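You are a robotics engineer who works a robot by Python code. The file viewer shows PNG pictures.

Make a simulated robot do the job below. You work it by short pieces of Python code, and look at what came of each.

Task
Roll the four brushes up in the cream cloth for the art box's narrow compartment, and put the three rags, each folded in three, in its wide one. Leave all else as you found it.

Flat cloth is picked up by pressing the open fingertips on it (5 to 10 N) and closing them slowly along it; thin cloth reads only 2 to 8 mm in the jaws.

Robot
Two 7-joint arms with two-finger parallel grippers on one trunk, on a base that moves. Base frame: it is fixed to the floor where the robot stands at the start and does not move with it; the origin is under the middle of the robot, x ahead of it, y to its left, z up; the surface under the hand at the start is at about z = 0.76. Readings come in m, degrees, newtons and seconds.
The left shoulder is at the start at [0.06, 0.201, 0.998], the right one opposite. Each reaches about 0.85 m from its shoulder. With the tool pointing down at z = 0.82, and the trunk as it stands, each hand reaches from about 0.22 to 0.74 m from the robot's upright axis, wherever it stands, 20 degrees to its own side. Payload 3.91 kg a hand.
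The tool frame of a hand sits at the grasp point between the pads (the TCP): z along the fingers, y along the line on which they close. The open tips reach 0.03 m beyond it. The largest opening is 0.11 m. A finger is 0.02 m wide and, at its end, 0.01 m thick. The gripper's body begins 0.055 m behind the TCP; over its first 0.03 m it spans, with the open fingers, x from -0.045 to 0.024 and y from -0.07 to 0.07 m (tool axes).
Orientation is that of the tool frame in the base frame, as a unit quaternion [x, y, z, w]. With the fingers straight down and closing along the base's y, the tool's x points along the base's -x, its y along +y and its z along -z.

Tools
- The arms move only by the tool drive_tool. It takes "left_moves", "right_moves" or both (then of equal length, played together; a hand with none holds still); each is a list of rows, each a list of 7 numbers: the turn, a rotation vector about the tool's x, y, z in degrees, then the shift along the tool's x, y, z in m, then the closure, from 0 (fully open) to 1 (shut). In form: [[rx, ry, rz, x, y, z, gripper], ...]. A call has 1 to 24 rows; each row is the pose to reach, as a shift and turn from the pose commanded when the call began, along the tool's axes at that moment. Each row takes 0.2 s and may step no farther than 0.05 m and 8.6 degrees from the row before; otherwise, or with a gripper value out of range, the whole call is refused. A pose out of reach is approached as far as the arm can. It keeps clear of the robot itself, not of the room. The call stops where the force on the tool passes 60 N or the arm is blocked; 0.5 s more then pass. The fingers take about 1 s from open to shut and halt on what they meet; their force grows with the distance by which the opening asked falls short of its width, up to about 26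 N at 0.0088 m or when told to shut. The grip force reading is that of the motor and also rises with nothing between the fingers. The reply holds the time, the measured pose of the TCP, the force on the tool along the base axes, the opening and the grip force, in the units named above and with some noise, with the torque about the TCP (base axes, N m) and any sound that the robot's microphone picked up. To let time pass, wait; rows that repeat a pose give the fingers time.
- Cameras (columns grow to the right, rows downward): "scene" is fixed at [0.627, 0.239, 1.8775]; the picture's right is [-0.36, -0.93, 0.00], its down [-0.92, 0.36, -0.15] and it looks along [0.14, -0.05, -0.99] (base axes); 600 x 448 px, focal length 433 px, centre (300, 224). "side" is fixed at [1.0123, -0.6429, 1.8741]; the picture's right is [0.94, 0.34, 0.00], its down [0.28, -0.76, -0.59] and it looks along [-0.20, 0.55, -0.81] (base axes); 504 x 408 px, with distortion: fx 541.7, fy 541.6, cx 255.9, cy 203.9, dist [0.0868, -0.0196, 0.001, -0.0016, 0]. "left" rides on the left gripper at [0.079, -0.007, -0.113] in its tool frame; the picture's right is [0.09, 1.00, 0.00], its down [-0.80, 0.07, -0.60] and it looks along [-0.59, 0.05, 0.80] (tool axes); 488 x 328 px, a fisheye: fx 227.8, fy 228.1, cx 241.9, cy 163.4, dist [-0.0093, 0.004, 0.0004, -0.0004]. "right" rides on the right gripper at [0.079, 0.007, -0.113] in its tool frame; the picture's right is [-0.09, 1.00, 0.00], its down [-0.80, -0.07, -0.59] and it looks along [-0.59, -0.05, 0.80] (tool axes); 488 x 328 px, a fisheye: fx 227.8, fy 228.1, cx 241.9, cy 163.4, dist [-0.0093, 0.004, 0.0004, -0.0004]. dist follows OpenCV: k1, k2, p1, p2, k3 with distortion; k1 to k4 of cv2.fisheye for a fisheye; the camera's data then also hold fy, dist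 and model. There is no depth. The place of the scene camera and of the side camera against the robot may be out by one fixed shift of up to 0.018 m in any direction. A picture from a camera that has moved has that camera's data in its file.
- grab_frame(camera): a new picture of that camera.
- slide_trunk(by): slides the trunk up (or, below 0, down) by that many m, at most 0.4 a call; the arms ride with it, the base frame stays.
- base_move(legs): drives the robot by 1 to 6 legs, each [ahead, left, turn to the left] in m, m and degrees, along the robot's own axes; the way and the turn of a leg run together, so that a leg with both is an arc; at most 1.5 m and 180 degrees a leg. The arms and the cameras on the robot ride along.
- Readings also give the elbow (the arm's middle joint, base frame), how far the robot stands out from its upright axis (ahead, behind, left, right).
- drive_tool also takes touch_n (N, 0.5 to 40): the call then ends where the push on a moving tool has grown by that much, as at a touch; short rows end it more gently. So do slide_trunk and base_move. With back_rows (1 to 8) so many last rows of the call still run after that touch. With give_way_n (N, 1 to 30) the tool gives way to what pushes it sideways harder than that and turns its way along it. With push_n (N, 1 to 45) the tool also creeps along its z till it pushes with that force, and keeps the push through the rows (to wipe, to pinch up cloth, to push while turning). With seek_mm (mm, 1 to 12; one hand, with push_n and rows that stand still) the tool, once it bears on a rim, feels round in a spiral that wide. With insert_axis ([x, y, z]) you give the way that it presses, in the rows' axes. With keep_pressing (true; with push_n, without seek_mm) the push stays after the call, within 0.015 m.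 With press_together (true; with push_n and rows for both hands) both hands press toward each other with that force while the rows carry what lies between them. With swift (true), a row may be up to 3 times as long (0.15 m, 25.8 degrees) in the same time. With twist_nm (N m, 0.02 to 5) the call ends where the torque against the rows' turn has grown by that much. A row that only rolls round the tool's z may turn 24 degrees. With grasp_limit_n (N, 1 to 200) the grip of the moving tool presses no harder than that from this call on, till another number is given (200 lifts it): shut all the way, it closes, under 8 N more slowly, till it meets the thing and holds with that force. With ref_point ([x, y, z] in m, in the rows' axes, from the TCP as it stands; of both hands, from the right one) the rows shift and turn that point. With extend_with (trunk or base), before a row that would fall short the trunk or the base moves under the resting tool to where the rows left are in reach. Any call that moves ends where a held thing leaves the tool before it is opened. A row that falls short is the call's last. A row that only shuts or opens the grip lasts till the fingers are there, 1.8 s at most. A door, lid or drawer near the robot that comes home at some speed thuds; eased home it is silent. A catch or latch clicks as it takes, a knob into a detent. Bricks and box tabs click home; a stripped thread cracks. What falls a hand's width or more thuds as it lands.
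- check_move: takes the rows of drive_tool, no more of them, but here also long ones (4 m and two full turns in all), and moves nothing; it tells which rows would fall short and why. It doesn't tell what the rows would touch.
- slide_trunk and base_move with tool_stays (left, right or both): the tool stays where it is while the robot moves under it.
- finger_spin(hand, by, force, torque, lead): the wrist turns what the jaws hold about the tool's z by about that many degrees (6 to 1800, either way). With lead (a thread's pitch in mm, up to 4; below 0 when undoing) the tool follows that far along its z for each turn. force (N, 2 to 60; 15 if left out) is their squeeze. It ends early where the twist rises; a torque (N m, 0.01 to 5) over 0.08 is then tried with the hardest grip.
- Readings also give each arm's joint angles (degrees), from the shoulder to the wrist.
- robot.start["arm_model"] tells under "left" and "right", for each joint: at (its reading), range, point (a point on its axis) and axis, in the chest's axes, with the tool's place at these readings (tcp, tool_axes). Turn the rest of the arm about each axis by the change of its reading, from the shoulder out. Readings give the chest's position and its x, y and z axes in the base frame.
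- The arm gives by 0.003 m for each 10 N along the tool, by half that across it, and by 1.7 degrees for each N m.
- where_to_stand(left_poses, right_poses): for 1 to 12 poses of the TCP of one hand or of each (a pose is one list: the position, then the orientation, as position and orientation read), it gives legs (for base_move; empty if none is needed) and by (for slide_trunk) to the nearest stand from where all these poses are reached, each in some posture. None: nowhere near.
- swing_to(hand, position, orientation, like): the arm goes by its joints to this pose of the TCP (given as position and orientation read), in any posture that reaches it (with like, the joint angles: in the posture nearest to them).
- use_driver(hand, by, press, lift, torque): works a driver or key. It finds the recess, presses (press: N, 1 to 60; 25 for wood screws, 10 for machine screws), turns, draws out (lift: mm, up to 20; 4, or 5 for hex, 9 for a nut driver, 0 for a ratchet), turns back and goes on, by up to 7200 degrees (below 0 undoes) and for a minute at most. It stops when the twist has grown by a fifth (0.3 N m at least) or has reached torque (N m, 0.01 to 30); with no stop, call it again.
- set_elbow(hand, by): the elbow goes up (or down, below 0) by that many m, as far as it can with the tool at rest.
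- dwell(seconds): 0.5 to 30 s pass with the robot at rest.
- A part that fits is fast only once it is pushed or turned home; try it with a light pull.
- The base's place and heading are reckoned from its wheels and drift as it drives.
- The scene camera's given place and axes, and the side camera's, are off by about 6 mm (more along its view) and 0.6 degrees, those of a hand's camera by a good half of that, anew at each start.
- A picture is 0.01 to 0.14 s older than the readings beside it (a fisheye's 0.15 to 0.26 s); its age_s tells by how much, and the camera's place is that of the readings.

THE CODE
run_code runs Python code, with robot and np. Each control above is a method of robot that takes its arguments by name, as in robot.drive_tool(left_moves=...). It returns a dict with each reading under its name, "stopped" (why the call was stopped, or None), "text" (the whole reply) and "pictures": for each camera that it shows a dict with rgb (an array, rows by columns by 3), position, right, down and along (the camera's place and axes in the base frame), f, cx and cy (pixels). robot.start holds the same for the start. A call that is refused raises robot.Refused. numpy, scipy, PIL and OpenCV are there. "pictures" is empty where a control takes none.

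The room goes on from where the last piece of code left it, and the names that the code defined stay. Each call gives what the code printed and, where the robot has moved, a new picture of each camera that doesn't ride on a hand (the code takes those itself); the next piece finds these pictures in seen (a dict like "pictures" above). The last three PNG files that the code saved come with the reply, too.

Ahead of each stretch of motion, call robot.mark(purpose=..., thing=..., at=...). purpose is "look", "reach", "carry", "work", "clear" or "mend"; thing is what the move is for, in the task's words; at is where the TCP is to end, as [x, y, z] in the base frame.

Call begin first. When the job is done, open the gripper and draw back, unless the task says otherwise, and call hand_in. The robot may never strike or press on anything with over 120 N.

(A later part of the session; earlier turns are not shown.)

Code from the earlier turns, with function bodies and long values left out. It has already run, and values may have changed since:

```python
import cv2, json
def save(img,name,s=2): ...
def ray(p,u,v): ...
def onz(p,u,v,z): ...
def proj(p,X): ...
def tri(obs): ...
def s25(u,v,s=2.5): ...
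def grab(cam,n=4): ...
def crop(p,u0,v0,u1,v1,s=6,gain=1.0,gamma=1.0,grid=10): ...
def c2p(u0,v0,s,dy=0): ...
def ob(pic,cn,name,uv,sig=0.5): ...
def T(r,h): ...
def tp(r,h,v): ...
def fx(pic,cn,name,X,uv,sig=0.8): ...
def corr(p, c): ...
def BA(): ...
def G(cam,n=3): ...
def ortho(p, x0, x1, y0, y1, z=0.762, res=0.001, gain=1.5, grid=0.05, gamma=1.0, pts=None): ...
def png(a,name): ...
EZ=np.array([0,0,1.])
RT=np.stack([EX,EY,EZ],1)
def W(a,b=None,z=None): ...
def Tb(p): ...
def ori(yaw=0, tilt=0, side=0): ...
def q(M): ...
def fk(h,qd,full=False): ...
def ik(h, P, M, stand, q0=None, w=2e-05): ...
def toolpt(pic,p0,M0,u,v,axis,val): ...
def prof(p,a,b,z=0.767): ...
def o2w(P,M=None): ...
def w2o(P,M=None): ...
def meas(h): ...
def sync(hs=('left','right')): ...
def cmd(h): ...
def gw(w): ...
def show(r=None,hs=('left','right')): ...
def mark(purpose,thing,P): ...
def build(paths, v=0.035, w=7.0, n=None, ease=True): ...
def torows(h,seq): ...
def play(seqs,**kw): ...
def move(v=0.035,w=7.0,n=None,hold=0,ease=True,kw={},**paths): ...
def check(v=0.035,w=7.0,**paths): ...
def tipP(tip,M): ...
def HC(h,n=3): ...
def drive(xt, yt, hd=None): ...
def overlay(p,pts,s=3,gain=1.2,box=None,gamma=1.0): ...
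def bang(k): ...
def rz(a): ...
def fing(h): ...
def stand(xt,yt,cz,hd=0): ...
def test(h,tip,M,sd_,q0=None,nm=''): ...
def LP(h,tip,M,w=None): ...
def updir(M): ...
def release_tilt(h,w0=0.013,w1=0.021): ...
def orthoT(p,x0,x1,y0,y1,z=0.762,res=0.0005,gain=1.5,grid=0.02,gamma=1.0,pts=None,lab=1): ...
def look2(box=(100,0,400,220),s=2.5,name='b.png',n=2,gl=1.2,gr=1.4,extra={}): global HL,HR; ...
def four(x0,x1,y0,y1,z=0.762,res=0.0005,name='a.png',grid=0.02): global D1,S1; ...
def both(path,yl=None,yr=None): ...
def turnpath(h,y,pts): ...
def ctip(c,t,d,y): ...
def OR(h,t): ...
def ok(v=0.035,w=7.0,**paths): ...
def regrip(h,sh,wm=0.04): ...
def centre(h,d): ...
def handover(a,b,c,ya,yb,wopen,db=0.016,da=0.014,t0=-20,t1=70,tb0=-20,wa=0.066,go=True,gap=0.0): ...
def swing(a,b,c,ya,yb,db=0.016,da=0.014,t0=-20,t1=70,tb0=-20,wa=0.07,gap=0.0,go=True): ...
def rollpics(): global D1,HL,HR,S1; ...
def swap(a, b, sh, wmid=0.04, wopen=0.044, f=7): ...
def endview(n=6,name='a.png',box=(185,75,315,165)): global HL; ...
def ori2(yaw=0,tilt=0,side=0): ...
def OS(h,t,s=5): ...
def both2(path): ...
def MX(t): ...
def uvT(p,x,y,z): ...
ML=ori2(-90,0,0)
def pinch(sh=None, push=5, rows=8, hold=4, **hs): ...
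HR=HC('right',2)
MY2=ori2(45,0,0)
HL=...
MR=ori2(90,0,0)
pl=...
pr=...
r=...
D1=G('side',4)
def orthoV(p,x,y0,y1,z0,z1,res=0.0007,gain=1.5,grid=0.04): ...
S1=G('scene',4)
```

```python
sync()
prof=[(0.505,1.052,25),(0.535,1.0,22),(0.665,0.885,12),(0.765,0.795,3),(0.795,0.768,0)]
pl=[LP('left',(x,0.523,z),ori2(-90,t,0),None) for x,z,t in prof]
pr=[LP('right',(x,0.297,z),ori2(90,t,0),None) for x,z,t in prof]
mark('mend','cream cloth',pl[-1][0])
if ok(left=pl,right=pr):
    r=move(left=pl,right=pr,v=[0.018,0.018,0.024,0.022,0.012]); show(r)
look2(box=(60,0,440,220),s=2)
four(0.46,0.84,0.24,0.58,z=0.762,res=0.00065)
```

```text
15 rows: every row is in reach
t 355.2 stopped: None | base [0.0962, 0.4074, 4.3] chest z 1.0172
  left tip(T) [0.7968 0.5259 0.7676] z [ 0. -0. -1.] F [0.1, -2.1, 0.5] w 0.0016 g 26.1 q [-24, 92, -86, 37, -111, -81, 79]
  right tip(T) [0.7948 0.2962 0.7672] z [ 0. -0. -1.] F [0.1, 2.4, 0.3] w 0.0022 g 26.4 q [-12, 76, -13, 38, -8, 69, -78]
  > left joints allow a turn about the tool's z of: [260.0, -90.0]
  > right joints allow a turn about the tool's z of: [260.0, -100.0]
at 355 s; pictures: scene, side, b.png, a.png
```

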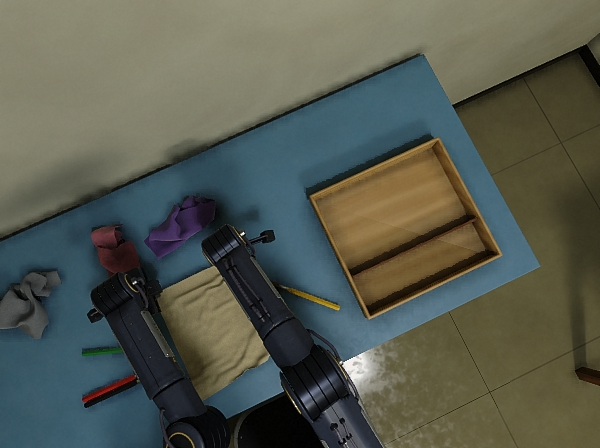

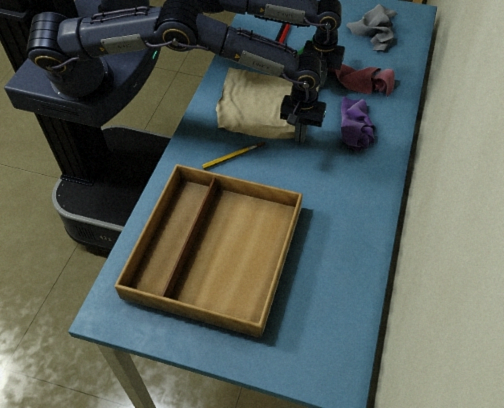

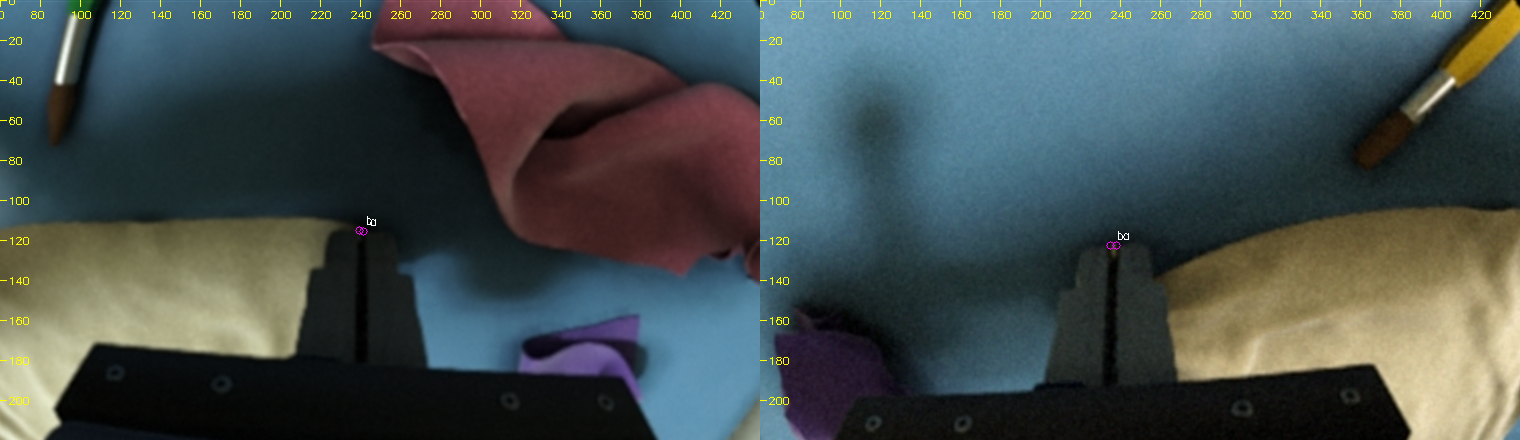

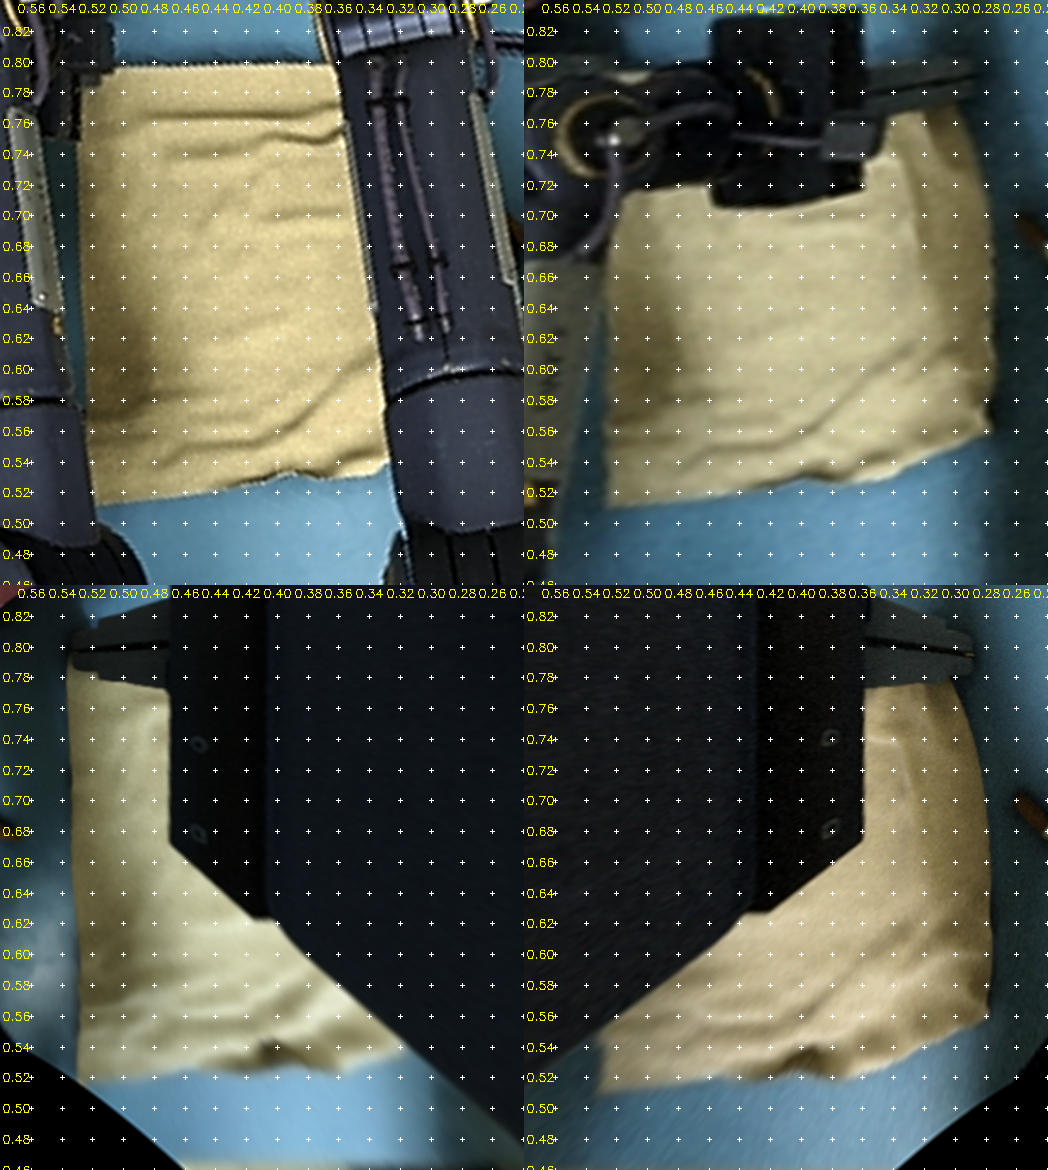

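```python
sync()
pl=[LP('left',(0.798,0.523,0.7655),ML,None),LP('left',(0.804,0.523,0.7655),ML,0.014),LP('left',(0.825,0.524,0.7665),ML,0.014),LP('left',(0.828,0.524,0.79),ML,0.016)]
pr=[LP('right',(0.796,0.296,0.7655),MR,None),LP('right',(0.802,0.296,0.7655),MR,0.014),LP('right',(0.825,0.290,0.7665),MR,0.014),LP('right',(0.828,0.288,0.79),MR,0.016)]
if ok(left=pl,right=pr):
    r=move(left=pl[:2],right=pr[:2],n=4,ease=False,hold=1)
    r=move(left=pl[2:],right=pr[2:],v=0.009); show(r)
    pl=[LP('left',(0.76,0.60,0.86),ML,0.03),LP('left',(0.64,0.69,0.83),ML,0.04),LP('left',(0.627,0.70,0.795),ML,0.04)]
    pr=[LP('right',(0.74,0.26,0.85),ori2(75,0,0),0.03),LP('right',(0.63,0.20,0.83),ori2(50,0,0),0.03),LP('right',(0.62,0.175,0.80),MY2,0.03)]
    mark('reach','red and black brushes',pl[-1][0])
    r=move(left=pl,right=pr,v=[0.035,0.035,0.02]); show(r)
look2(box=(60,0,488,260),s=1.8)
S1,D1=G('scene',5),G('side',5)
png(np.hstack([orthoT(S1,0.48,0.84,0.24,0.58,z=0.762,res=0.00045,gain=1.6),orthoT(D1,0.48,0.84,0.24,0.58,z=0.762,res=0.00045,gain=1.4)]),'a.png')
```

```text
4 rows: every row is in reach
t 358.9 stopped: None | base [0.0962, 0.4074, 4.3] chest z 1.0172
  left tip(T) [0.8299 0.5244 0.7908] z [-0.  0. -1.] F [0.2, 0.1, 0.4] w 0.0165 g 0.1 q [-9, 92, -87, 3, -113, -90, 95]
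  right tip(T) [0.8291 0.2877 0.79  ] z [-0.01  0.   -1.  ] F [0.3, 0.2, 0.3] w 0.0143 g 0.1 q [-8, 88, -12, 7, -8, 87, -82]
  > left joints allow a turn about the tool's z of: [260.0, -80.0]
  > right joints allow a turn about the tool's z of: [250.0, -90.0]
t 361.7 stopped: None | base [0.0962, 0.4074, 4.3] chest z 1.0184
  left tip(T) [0.6271 0.7007 0.7964] z [ 0.    0.01 -1.  ] F [0.1, 0.5, 0.3] w 0.0386 g 0.1 q [-33, 81, -89, 92, -110, -71, 33]
  right tip(T) [0.6193 0.1747 0.8009] z [-0. -0. -1.] F [0.0, 0.3, 0.4] w 0.0294 g 0.0 q [-16, 44, -26, 96, -3, 42, -46]
  > left joints allow a turn about the tool's z of: [230.0, -140.0]
  > right joints allow a turn about the tool's z of: [230.0, -160.0]
at 362 s; pictures: scene, side, b.png, a.png
```

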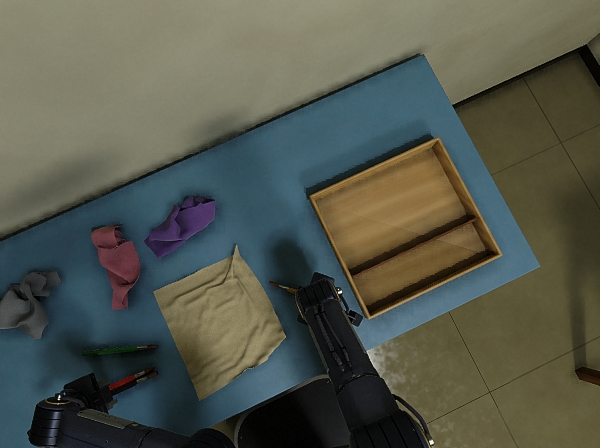

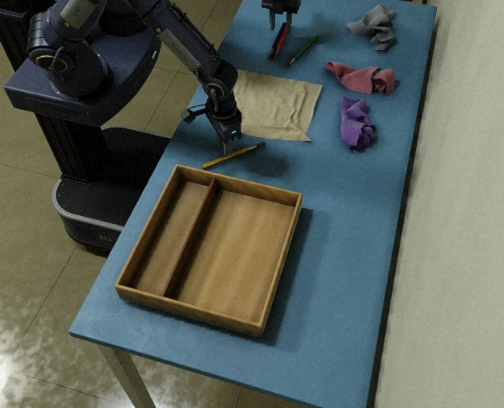

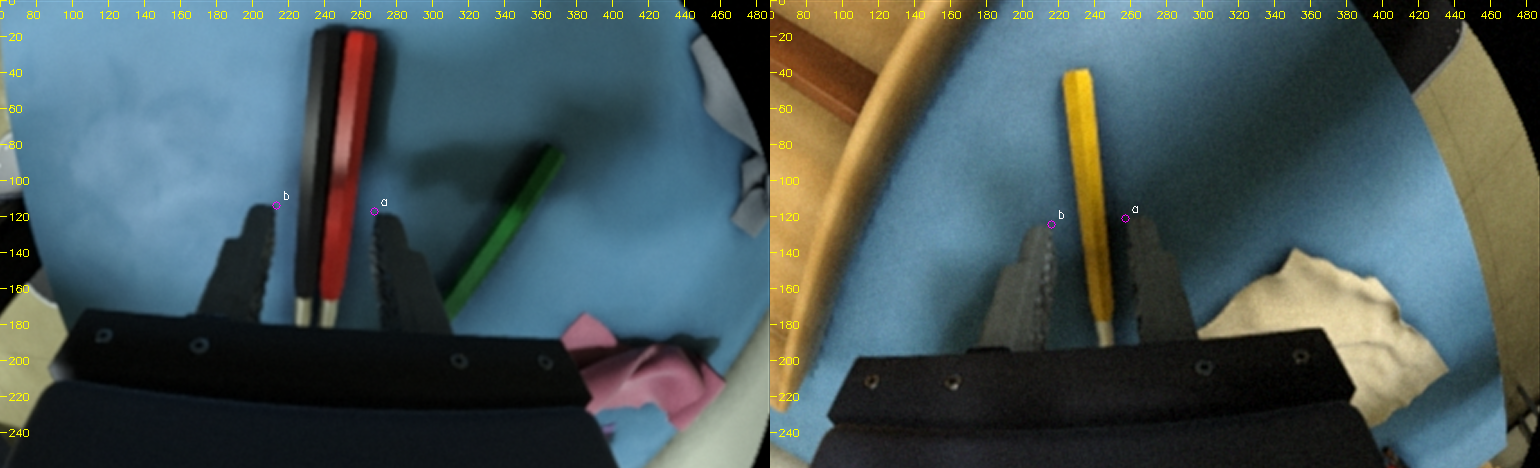

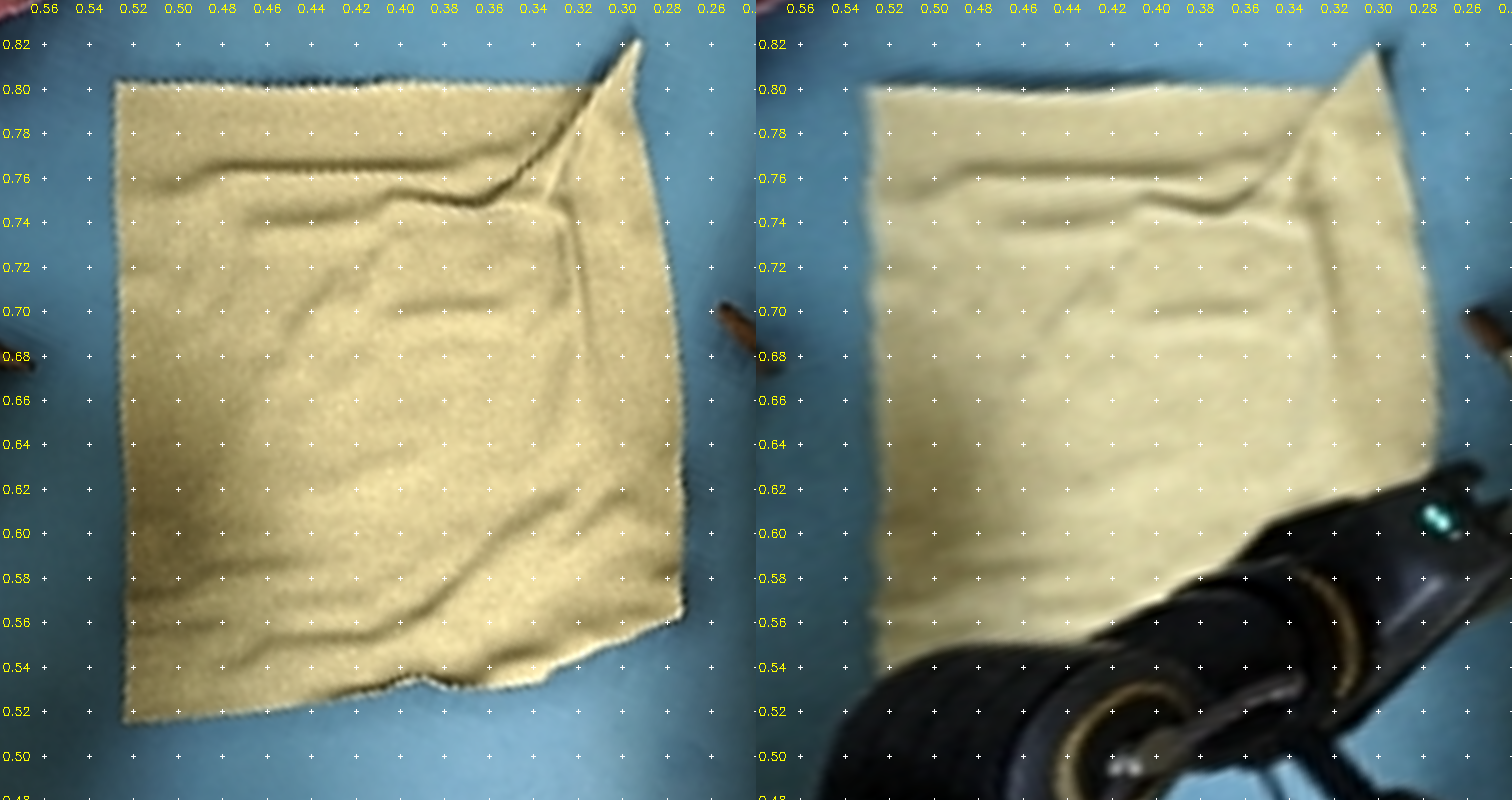

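```python
png(np.hstack([orthoT(HL,0.59,0.75,0.60,0.80,z=0.769,res=0.00025,grid=0.01,gain=1.6),orthoT(HR,0.55,0.71,0.09,0.27,z=0.769,res=0.00025,grid=0.01,gain=1.2)]),'a.png')
S1=G('scene',6)
png(np.hstack([orthoT(S1,0.59,0.75,0.54,0.80,z=0.767,res=0.0003,grid=0.01,gain=1.8),orthoT(S1,0.55,0.71,0.09,0.27,z=0.767,res=0.0003,grid=0.01,gain=1.6)]),'b.png')
```

```text
Traceback (most recent call last):
  File "code115", line 1, in <module>
    png(np.hstack([orthoT(HL,0.59,0.75,0.60,0.80,z=0.769,res=0.00025,grid=0.01,gain=1.6),orthoT(HR,0.55,0.71,0.09,0.27,z=0.769,res=0.00025,grid=0.01,gain=1.2)]),'a.png')
        ~~~~~~~~~^^^^^^^^^^^^^^^^^^^^^^^^^^^^^^^^^^^^^^^^^^^^^^^^^^^^^^^^^^^^^^^^^^^^^^^^^^^^^^^^^^^^^^^^^^^^^^^^^^^^^^^^^^^^^^^^^^^^^^^^^^^^^^^^^^^^^^^^^^^^^^^
ValueError: all the input array dimensions except for the concatenation axis must match exactly, but along dimension 0, the array at index 0 has size 641 and the array at index 1 has size 640
at 362 s; pictures: none, as the robot has not moved
```

```python
def hs_(*ims):
    H=max(i.shape[0] for i in ims); return np.hstack([np.pad(i,((0,H-i.shape[0]),(0,2),(0,0))) for i in ims])
def vs_(*ims):
    Wd=max(i.shape[1] for i in ims); return np.vstack([np.pad(i,((0,2),(0,Wd-i.shape[1]),(0,0))) for i in ims])
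png(hs_(orthoT(HL,0.59,0.75,0.60,0.80,z=0.769,res=0.00025,grid=0.01,gain=1.6),orthoT(HR,0.55,0.71,0.09,0.27,z=0.769,res=0.00025,grid=0.01,gain=1.2)),'a.png')
S1=G('scene',6)
png(hs_(orthoT(S1,0.59,0.75,0.54,0.80,z=0.767,res=0.0003,grid=0.01,gain=1.8),orthoT(S1,0.55,0.71,0.09,0.27,z=0.767,res=0.0003,grid=0.01,gain=1.6)),'b.png')
```

```text
at 362 s; pictures: a.png, b.png
```

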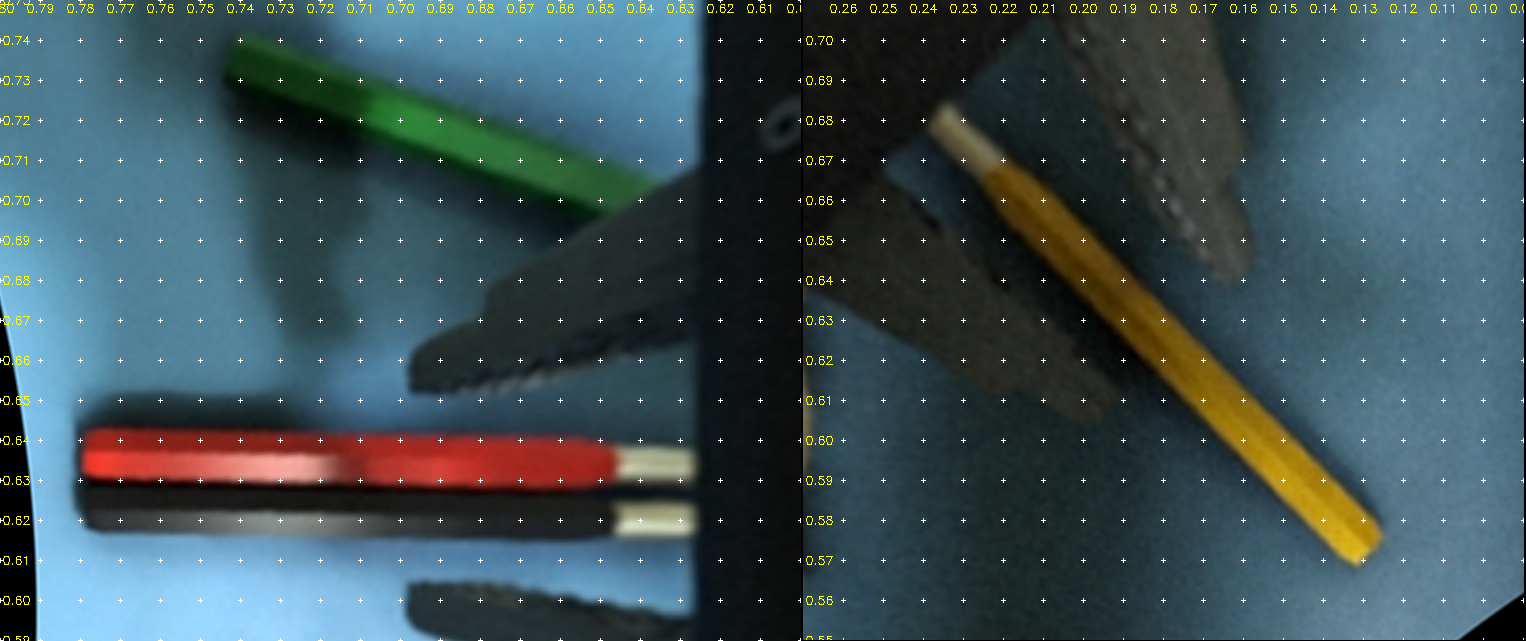

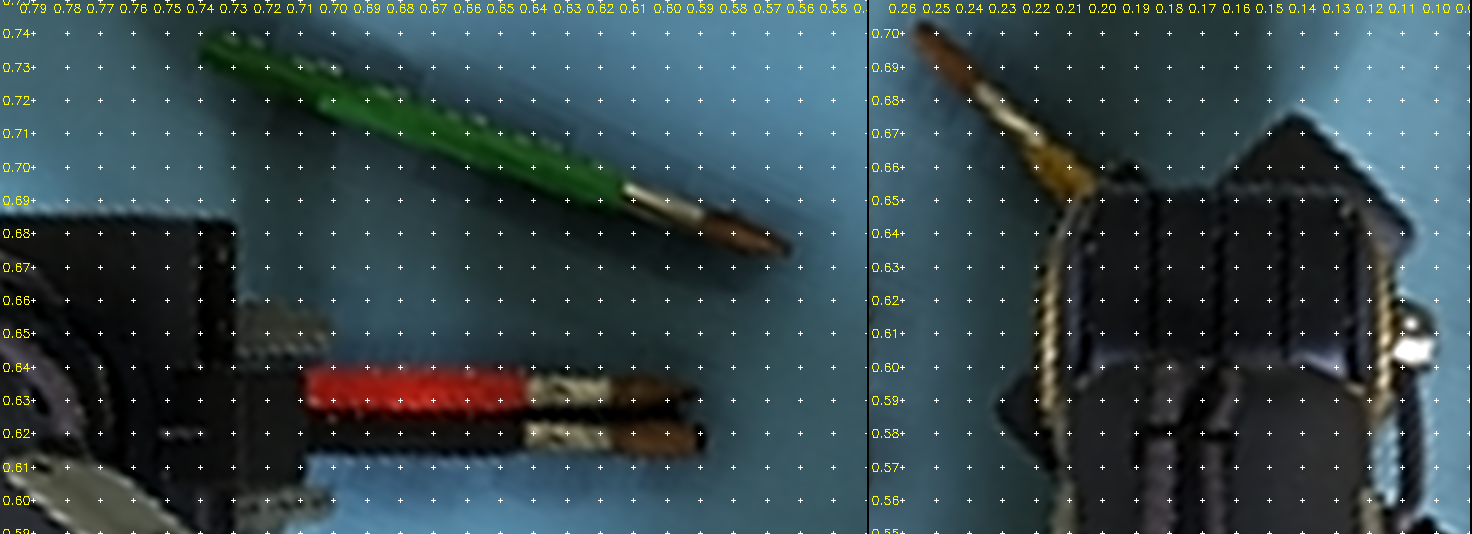

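```python
sync()
MLp=ori2(-90.7,0,0)
r=move(left=[LP('left',(0.629,0.704,0.7615),MLp,0.036)],right=[LP('right',(0.620,0.175,0.7612),MY2,0.026)],v=0.012)
r=move(left=[(None,None,0.018)],right=[(None,None,0.004)],n=2,kw=dict(grasp_limit_n=12)); show(r)
pl=[LP('left',(0.630,0.695,0.785),ML,None),LP('left',(0.633,0.55,0.795),ML,None),LP('left',(0.633,0.425,0.785),ML,None),LP('left',(0.633,0.417,0.7645),ML,None)]
pr=[LP('right',(0.619,0.175,0.785),ori2(50,0,0),None),LP('right',(0.612,0.178,0.80),ori2(72,10,0),None),LP('right',(0.607,0.182,0.81),ori2(88,22,0),None),LP('right',(0.607,0.19,0.81),ori2(90,25,0),None)]
mark('carry','red and black brushes',pl[-1][0])
if ok(left=pl,right=pr):
    r=move(left=pl,right=pr,v=[0.012,0.028,0.028,0.008]); show(r)
look2(box=(100,0,400,220),s=2.6)
```

```text
t 369.0 stopped: None | base [0.0962, 0.4074, 4.3] chest z 1.0184
  left tip(T) [0.6293 0.7037 0.7613] z [-0. -0. -1.] F [0.1, 0.4, -0.4] w 0.024 g 12.2 q [-30, 83, -86, 91, -107, -68, 32]
  right tip(T) [0.6196 0.1753 0.7614] z [-0.  0. -1.] F [0.1, 0.2, 1.8] w 0.0132 g 10.4 q [-13, 49, -25, 96, -3, 37, -46]
  > left joints allow a turn about the tool's z of: [230.0, -140.0]
  > right joints allow a turn about the tool's z of: [230.0, -160.0]
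11 rows: every row is in reach
t 372.5 stopped: None | base [0.0962, 0.4074, 4.3] chest z 1.0181
  left tip(T) [0.6349 0.4164 0.7651] z [-0.01  0.   -1.  ] F [0.4, 0.4, 0.0] w 0.0238 g 12.0 q [-60, 94, -80, 82, -106, -73, 72]
  right tip(T) [0.6066 0.19   0.8104] z [ 0.42  0.   -0.91] F [0.0, 0.1, -0.2] w 0.0132 g 10.8 q [-25, 36, -32, 121, -26, 1, -67]
  > left joints allow a turn about the tool's z of: [270.0, -100.0]
  > right joints allow a turn about the tool's z of: [340.0, -160.0]
at 373 s; pictures: scene, side, b.png
```

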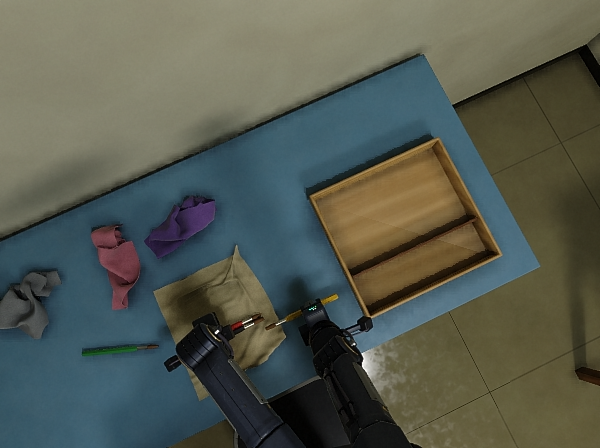

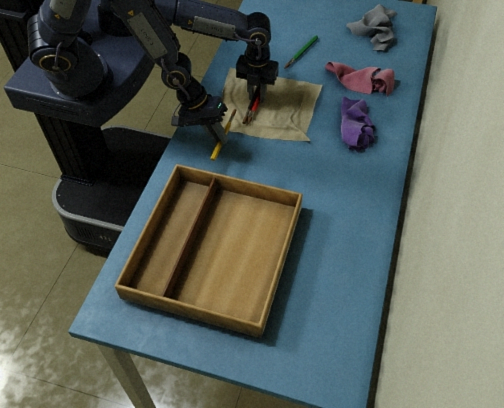

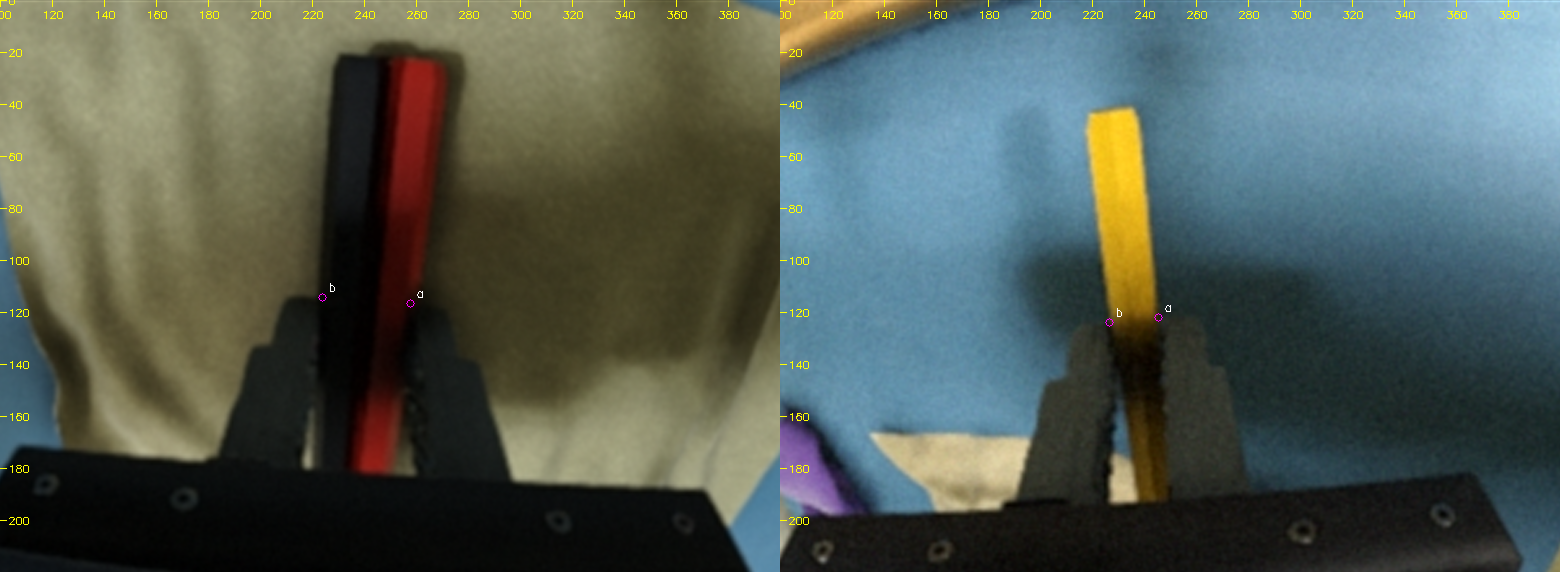

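```python
r=move(left=[LP('left',(0.633,0.417,0.7628),ML,None),LP('left',(0.633,0.417,0.7645),ML,0.033)],n=4,ease=False,hold=1)
MG=ori2(-109.2,0,0); MT=ori2(90,30,0)
pl=[LP('left',(0.633,0.417,0.795),ML,0.034),LP('left',(0.67,0.55,0.83),ori2(-99,0,0),0.03),LP('left',(0.711,0.665,0.80),MG,0.03),LP('left',(0.712,0.671,0.785),MG,0.03)]
pr=[LP('right',(0.607,0.195,0.81),ori2(90,27,0),None),LP('right',(0.609,0.27,0.805),MT,None),LP('right',(0.612,0.365,0.795),MT,None),LP('right',(0.613,0.373,0.785),MT,None)]
mark('carry','yellow brush',pr[-1][0])
if ok(left=pl,right=pr):
    r=move(left=pl,right=pr,v=[0.012,0.03,0.03,0.012]); show(r)
look2(box=(100,0,400,220),s=2.6)
S1=G('scene',4)
png(hs_(orthoT(HR,0.58,0.68,0.27,0.53,z=0.770,res=0.0003,grid=0.01,gain=1.2),orthoT(S1,0.58,0.68,0.27,0.53,z=0.770,res=0.0003,grid=0.01,gain=1.6)),'a.png')
```

```text
10 rows: every row is in reach
t 377.4 stopped: None | base [0.0962, 0.4074, 4.3] chest z 1.0183
  left tip(T) [0.7122 0.6719 0.7849] z [ 0. -0. -1.] F [0.2, 0.5, 0.5] w 0.0297 g 0.0 q [-27, 83, -85, 70, -113, -74, 30]
  right tip(T) [0.6127 0.3728 0.785 ] z [ 0.5   0.   -0.87] F [0.1, 0.2, -0.1] w 0.0132 g 11.3 q [-57, 60, -39, 114, -6, -1, -50]
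  > left joints allow a turn about the tool's z of: [220.0, -40.0]
  > right joints allow a turn about the tool's z of: [320.0, -170.0]
at 377 s; pictures: scene, side, b.png, a.png
```

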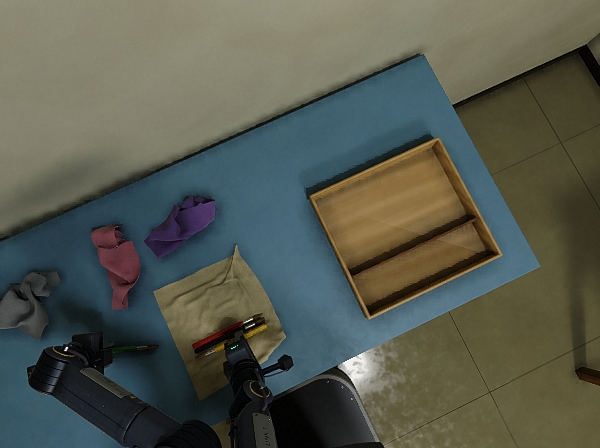

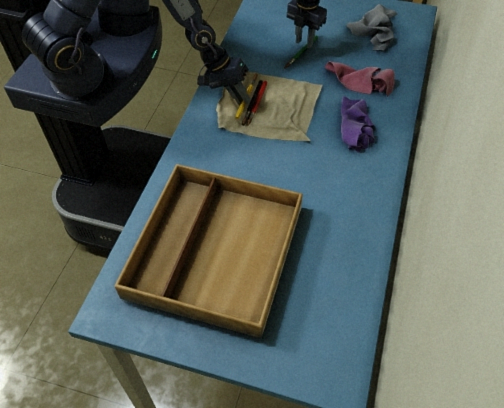

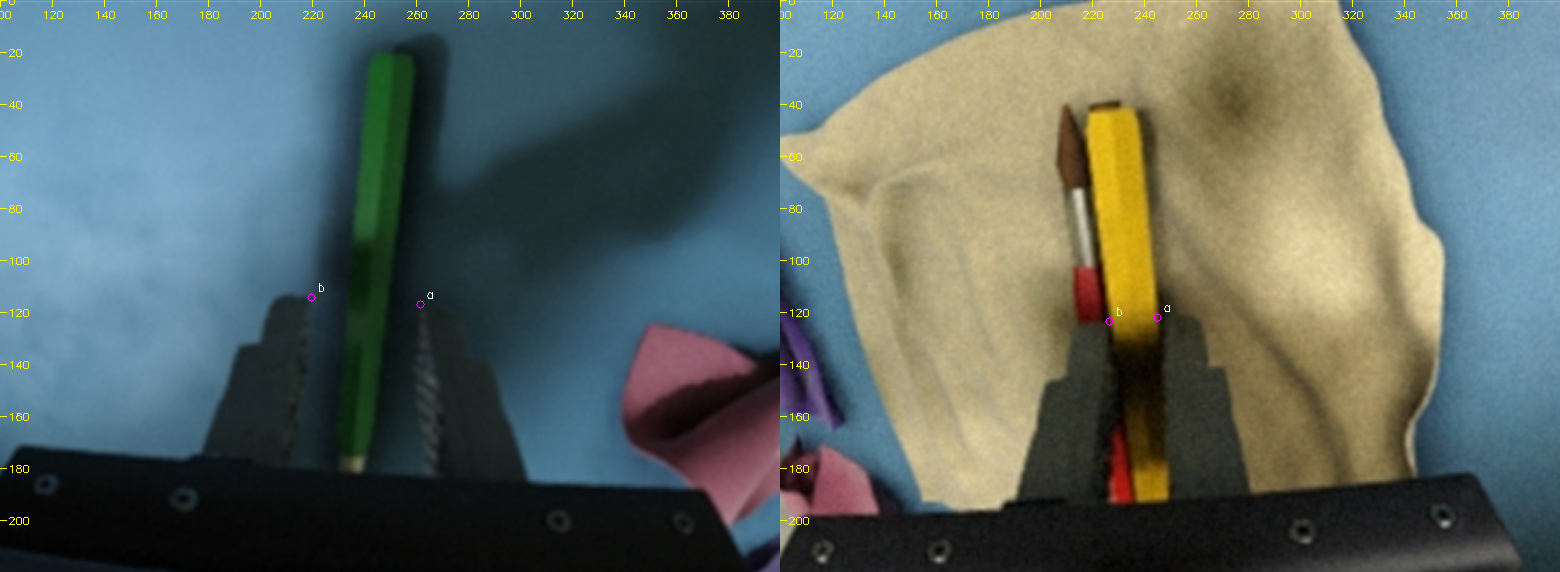

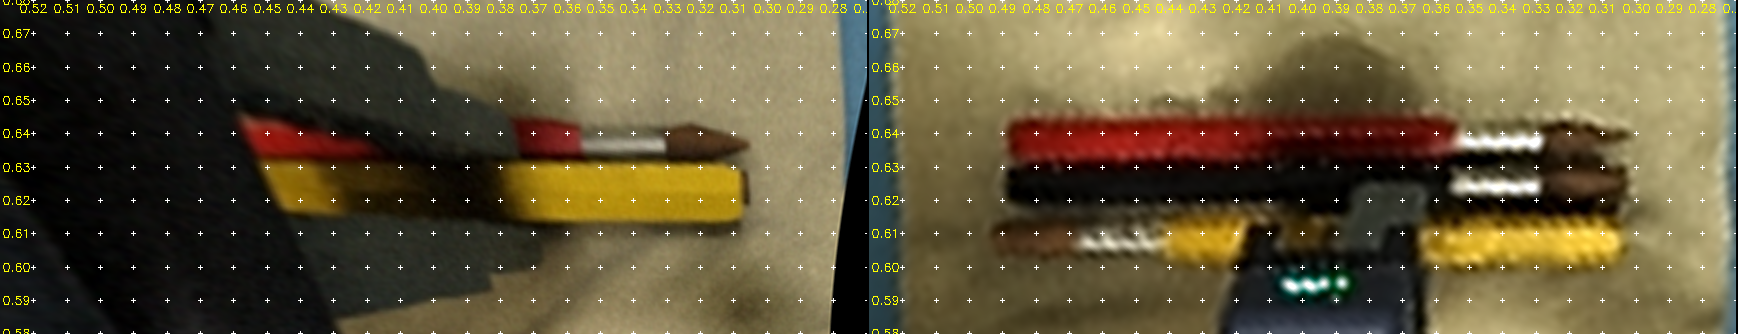

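```python
r=move(left=[LP('left',(0.7135,0.6705,0.7612),MG,0.027)],right=[LP('right',(0.6135,0.373,0.7705),MT,None)],v=0.007); show(r)
P,M=cmd('right'); P1=P+updir(M)*0.004+0.0005*EZ
r=move(left=[(None,None,0.004)],right=[(P1,M,0.021)],n=2,hold=1,kw=dict(grasp_limit_n=12)); show(r)
pr=[(P1-0.03*M[:,2],M,0.022),LP('right',(0.565,0.30,0.83),ori2(90,15,0),0.028),LP('right',(0.565,0.245,0.83),ori2(90,5,0),0.028)]
pl=[LP('left',(0.710,0.665,0.79),MG,None),LP('left',(0.66,0.55,0.815),ori2(-97,0,0),None),LP('left',(0.632,0.44,0.805),ML,None)]
mark('carry','green brush',pl[-1][0])
if ok(left=pl,right=pr):
    r=move(left=pl,right=pr,v=[0.012,0.028,0.025]); show(r)
look2(box=(100,0,400,220),s=2.6)
S1=G('scene',4);D1=G('side',4)
png(vs_(hs_(orthoT(HL,0.58,0.68,0.27,0.53,z=0.770,res=0.0003,grid=0.01,gain=1.2),orthoT(HR,0.58,0.68,0.27,0.53,z=0.770,res=0.0003,grid=0.01,gain=1.2)),hs_(orthoT(S1,0.58,0.68,0.27,0.53,z=0.770,res=0.0003,grid=0.01,gain=1.6),orthoT(D1,0.58,0.68,0.27,0.53,z=0.770,res=0.0003,grid=0.01,gain=1.4))),'a.png')
```

```text
t 378.9 stopped: None | base [0.0962, 0.4074, 4.3] chest z 1.0183
  left tip(T) [0.7142 0.6715 0.761 ] z [-0.   -0.01 -1.  ] F [0.2, 0.5, 0.2] w 0.0267 g 0.1 q [-25, 85, -83, 69, -112, -72, 30]
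  right tip(T) [0.6134 0.3727 0.7702] z [ 0.5   0.   -0.87] F [0.1, 0.1, 0.1] w 0.0132 g 10.4 q [-56, 62, -39, 114, -6, -3, -49]
  > left joints allow a turn about the tool's z of: [220.0, -40.0]
  > right joints allow a turn about the tool's z of: [330.0, -140.0]
t 380.4 stopped: None | base [0.0962, 0.4074, 4.3] chest z 1.0184
  left tip(T) [0.7139 0.6711 0.7615] z [ 0.  0. -1.] F [0.5, 0.7, 0.6] w 0.0132 g 11.6 q [-26, 85, -84, 70, -112, -72, 30]
  right tip(T) [0.6171 0.3733 0.773 ] z [ 0.5  -0.   -0.86] F [0.1, 0.3, 0.2] w 0.0213 g 0.1 q [-57, 62, -39, 113, -6, -2, -49]
  > left joints allow a turn about the tool's z of: [220.0, -40.0]
  > right joints allow a turn about the tool's z of: [330.0, -140.0]
9 rows: every row is in reach
t 384.4 stopped: None | base [0.0962, 0.4074, 4.3] chest z 1.018
  left tip(T) [0.6337 0.4397 0.8058] z [-0.  0. -1.] F [0.3, 0.6, 0.1] w 0.0132 g 11.2 q [-60, 86, -79, 85, -114, -72, 70]
  right tip(T) [0.5653 0.2451 0.8304] z [ 0.09  0.   -1.  ] F [0.0, 0.4, 0.2] w 0.0281 g 0.0 q [-31, 36, -28, 112, -8, 33, -76]
  > left joints allow a turn about the tool's z of: [270.0, -100.0]
  > right joints allow a turn about the tool's z of: [120.0, -130.0]
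at 384 s; pictures: scene, side, b.png, a.png
```

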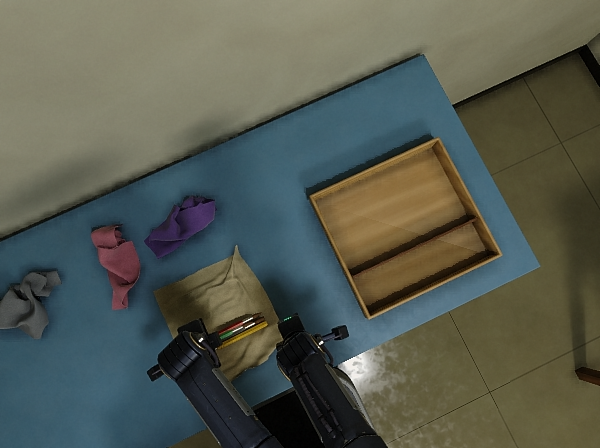

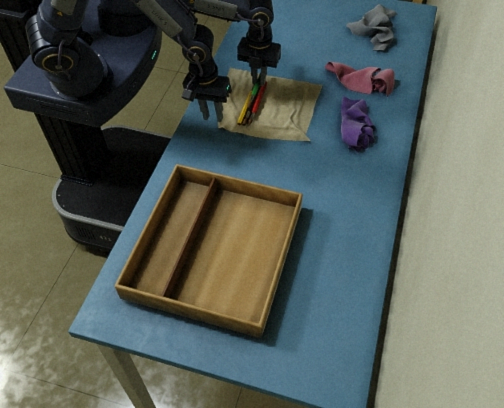

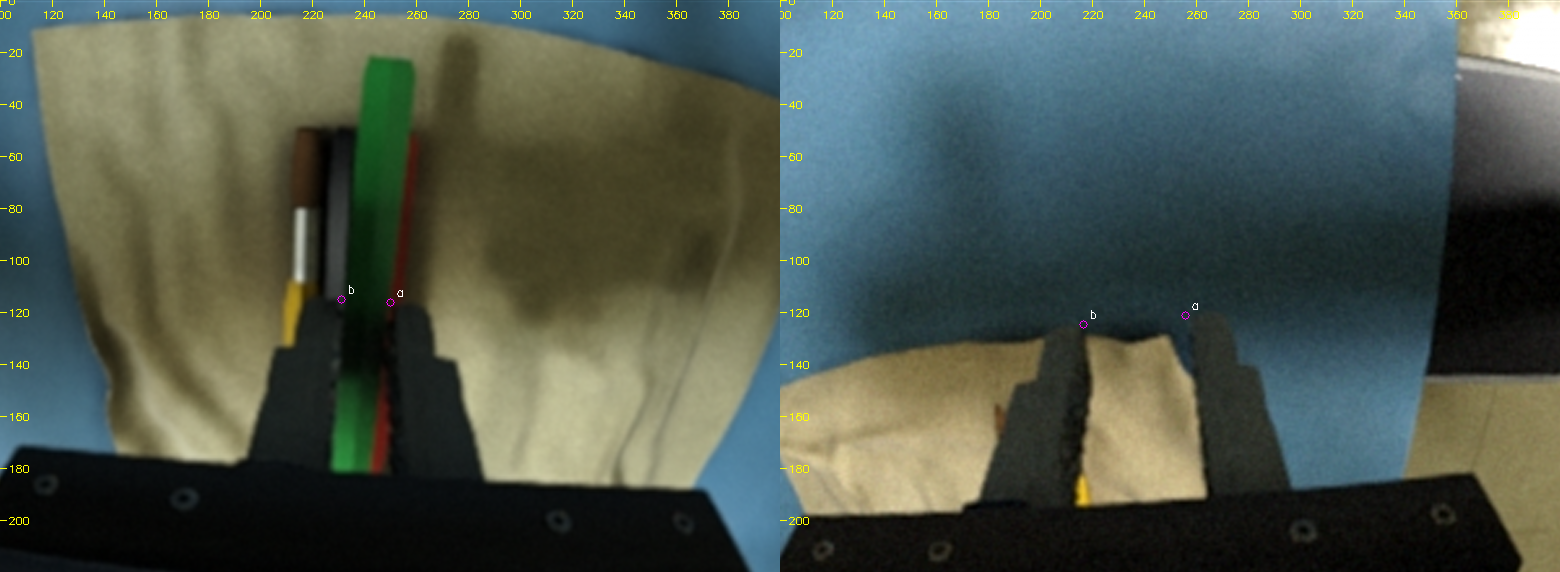

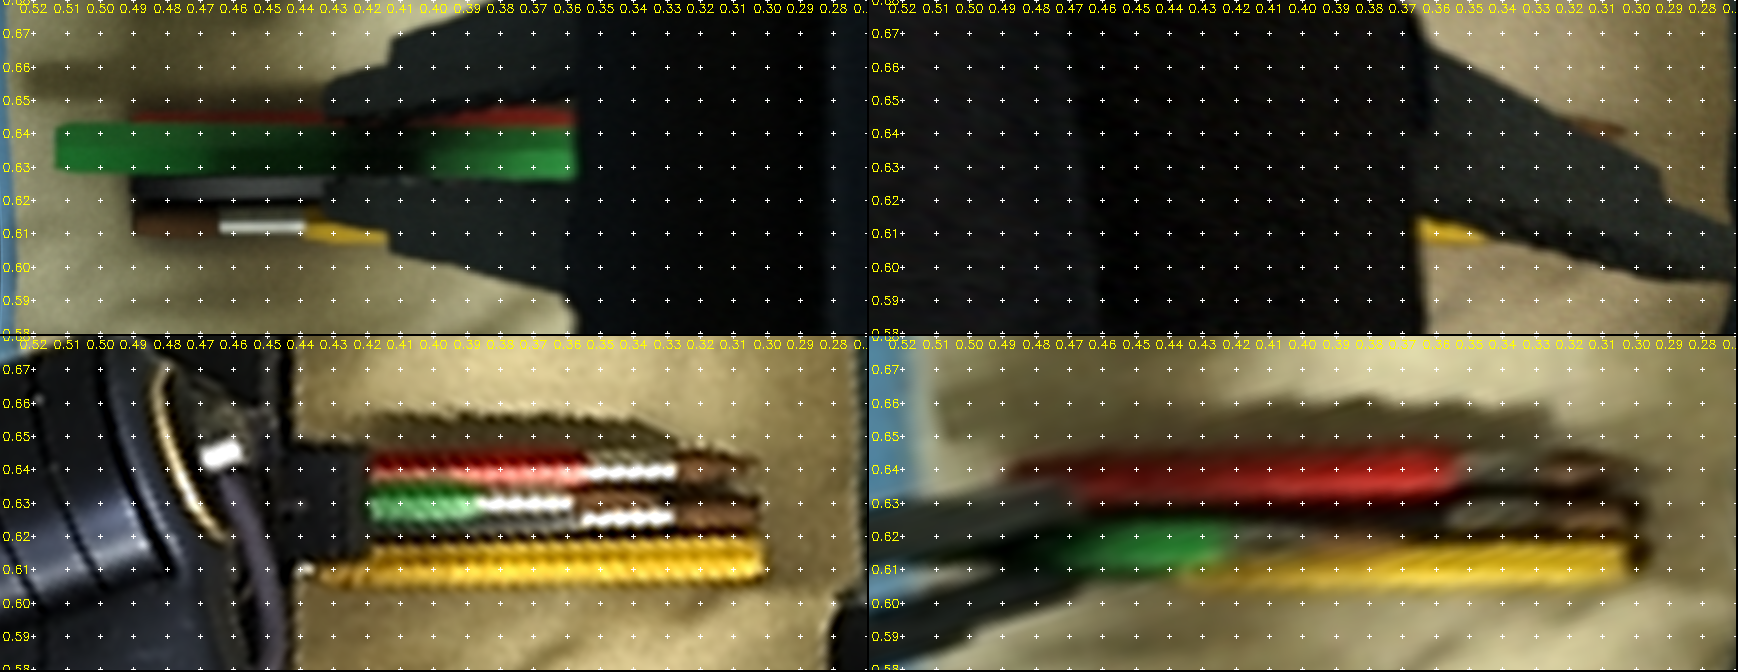

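```python
r=move(left=[LP('left',(0.6325,0.417,0.79),ML,None),LP('left',(0.6325,0.415,0.7772),ML,None)],v=[0.014,0.006]); show(r,('left',))
r=move(left=[LP('left',(0.6325,0.415,0.7778),ML,0.021)],n=2,hold=1)
pl=[LP('left',(0.6325,0.415,0.80),ML,0.024),LP('left',(0.57,0.48,0.82),ML,0.026),LP('left',(0.525,0.512,0.80),ML,0.026)]
pr=[LP('right',(0.565,0.25,0.825),ori2(90,3,0),0.028),LP('right',(0.562,0.275,0.81),MR,0.028),LP('right',(0.562,0.288,0.795),MR,0.028)]
mark('reach','cream cloth',pl[-1][0])
if ok(left=pl,right=pr):
    r=move(left=pl,right=pr,v=[0.012,0.025,0.02]); show(r)
look2(box=(100,0,400,220),s=2.6)
four(0.49,0.68,0.25,0.55,z=0.765,res=0.00037,grid=0.01)
```

```text
t 386.0 stopped: None | base [0.0962, 0.4074, 4.3] chest z 1.018
  left tip(T) [0.6343 0.415  0.7777] z [-0.  0. -1.] F [0.0, 0.4, 0.3] w 0.0132 g 11.2 q [-60, 89, -76, 83, -112, -70, 73]
  > left joints allow a turn about the tool's z of: [270.0, -100.0]
6 rows: every row is in reach
t 389.4 stopped: None | base [0.0962, 0.4074, 4.3] chest z 1.0183
  left tip(T) [0.5262 0.5122 0.8007] z [-0. -0. -1.] F [0.2, 1.0, 0.0] w 0.0243 g 0.0 q [-67, 78, -78, 114, -112, -61, 51]
  right tip(T) [0.5623 0.2884 0.7949] z [ 0.  0. -1.] F [0.3, 0.4, 0.5] w 0.0281 g 0.2 q [-31, 45, -24, 107, -5, 35, -73]
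  > left joints allow a turn about the tool's z of: [260.0, 0.0]
  > right joints allow a turn about the tool's z of: [0.0, -140.0]
at 389 s; pictures: scene, side, b.png, a.png
```

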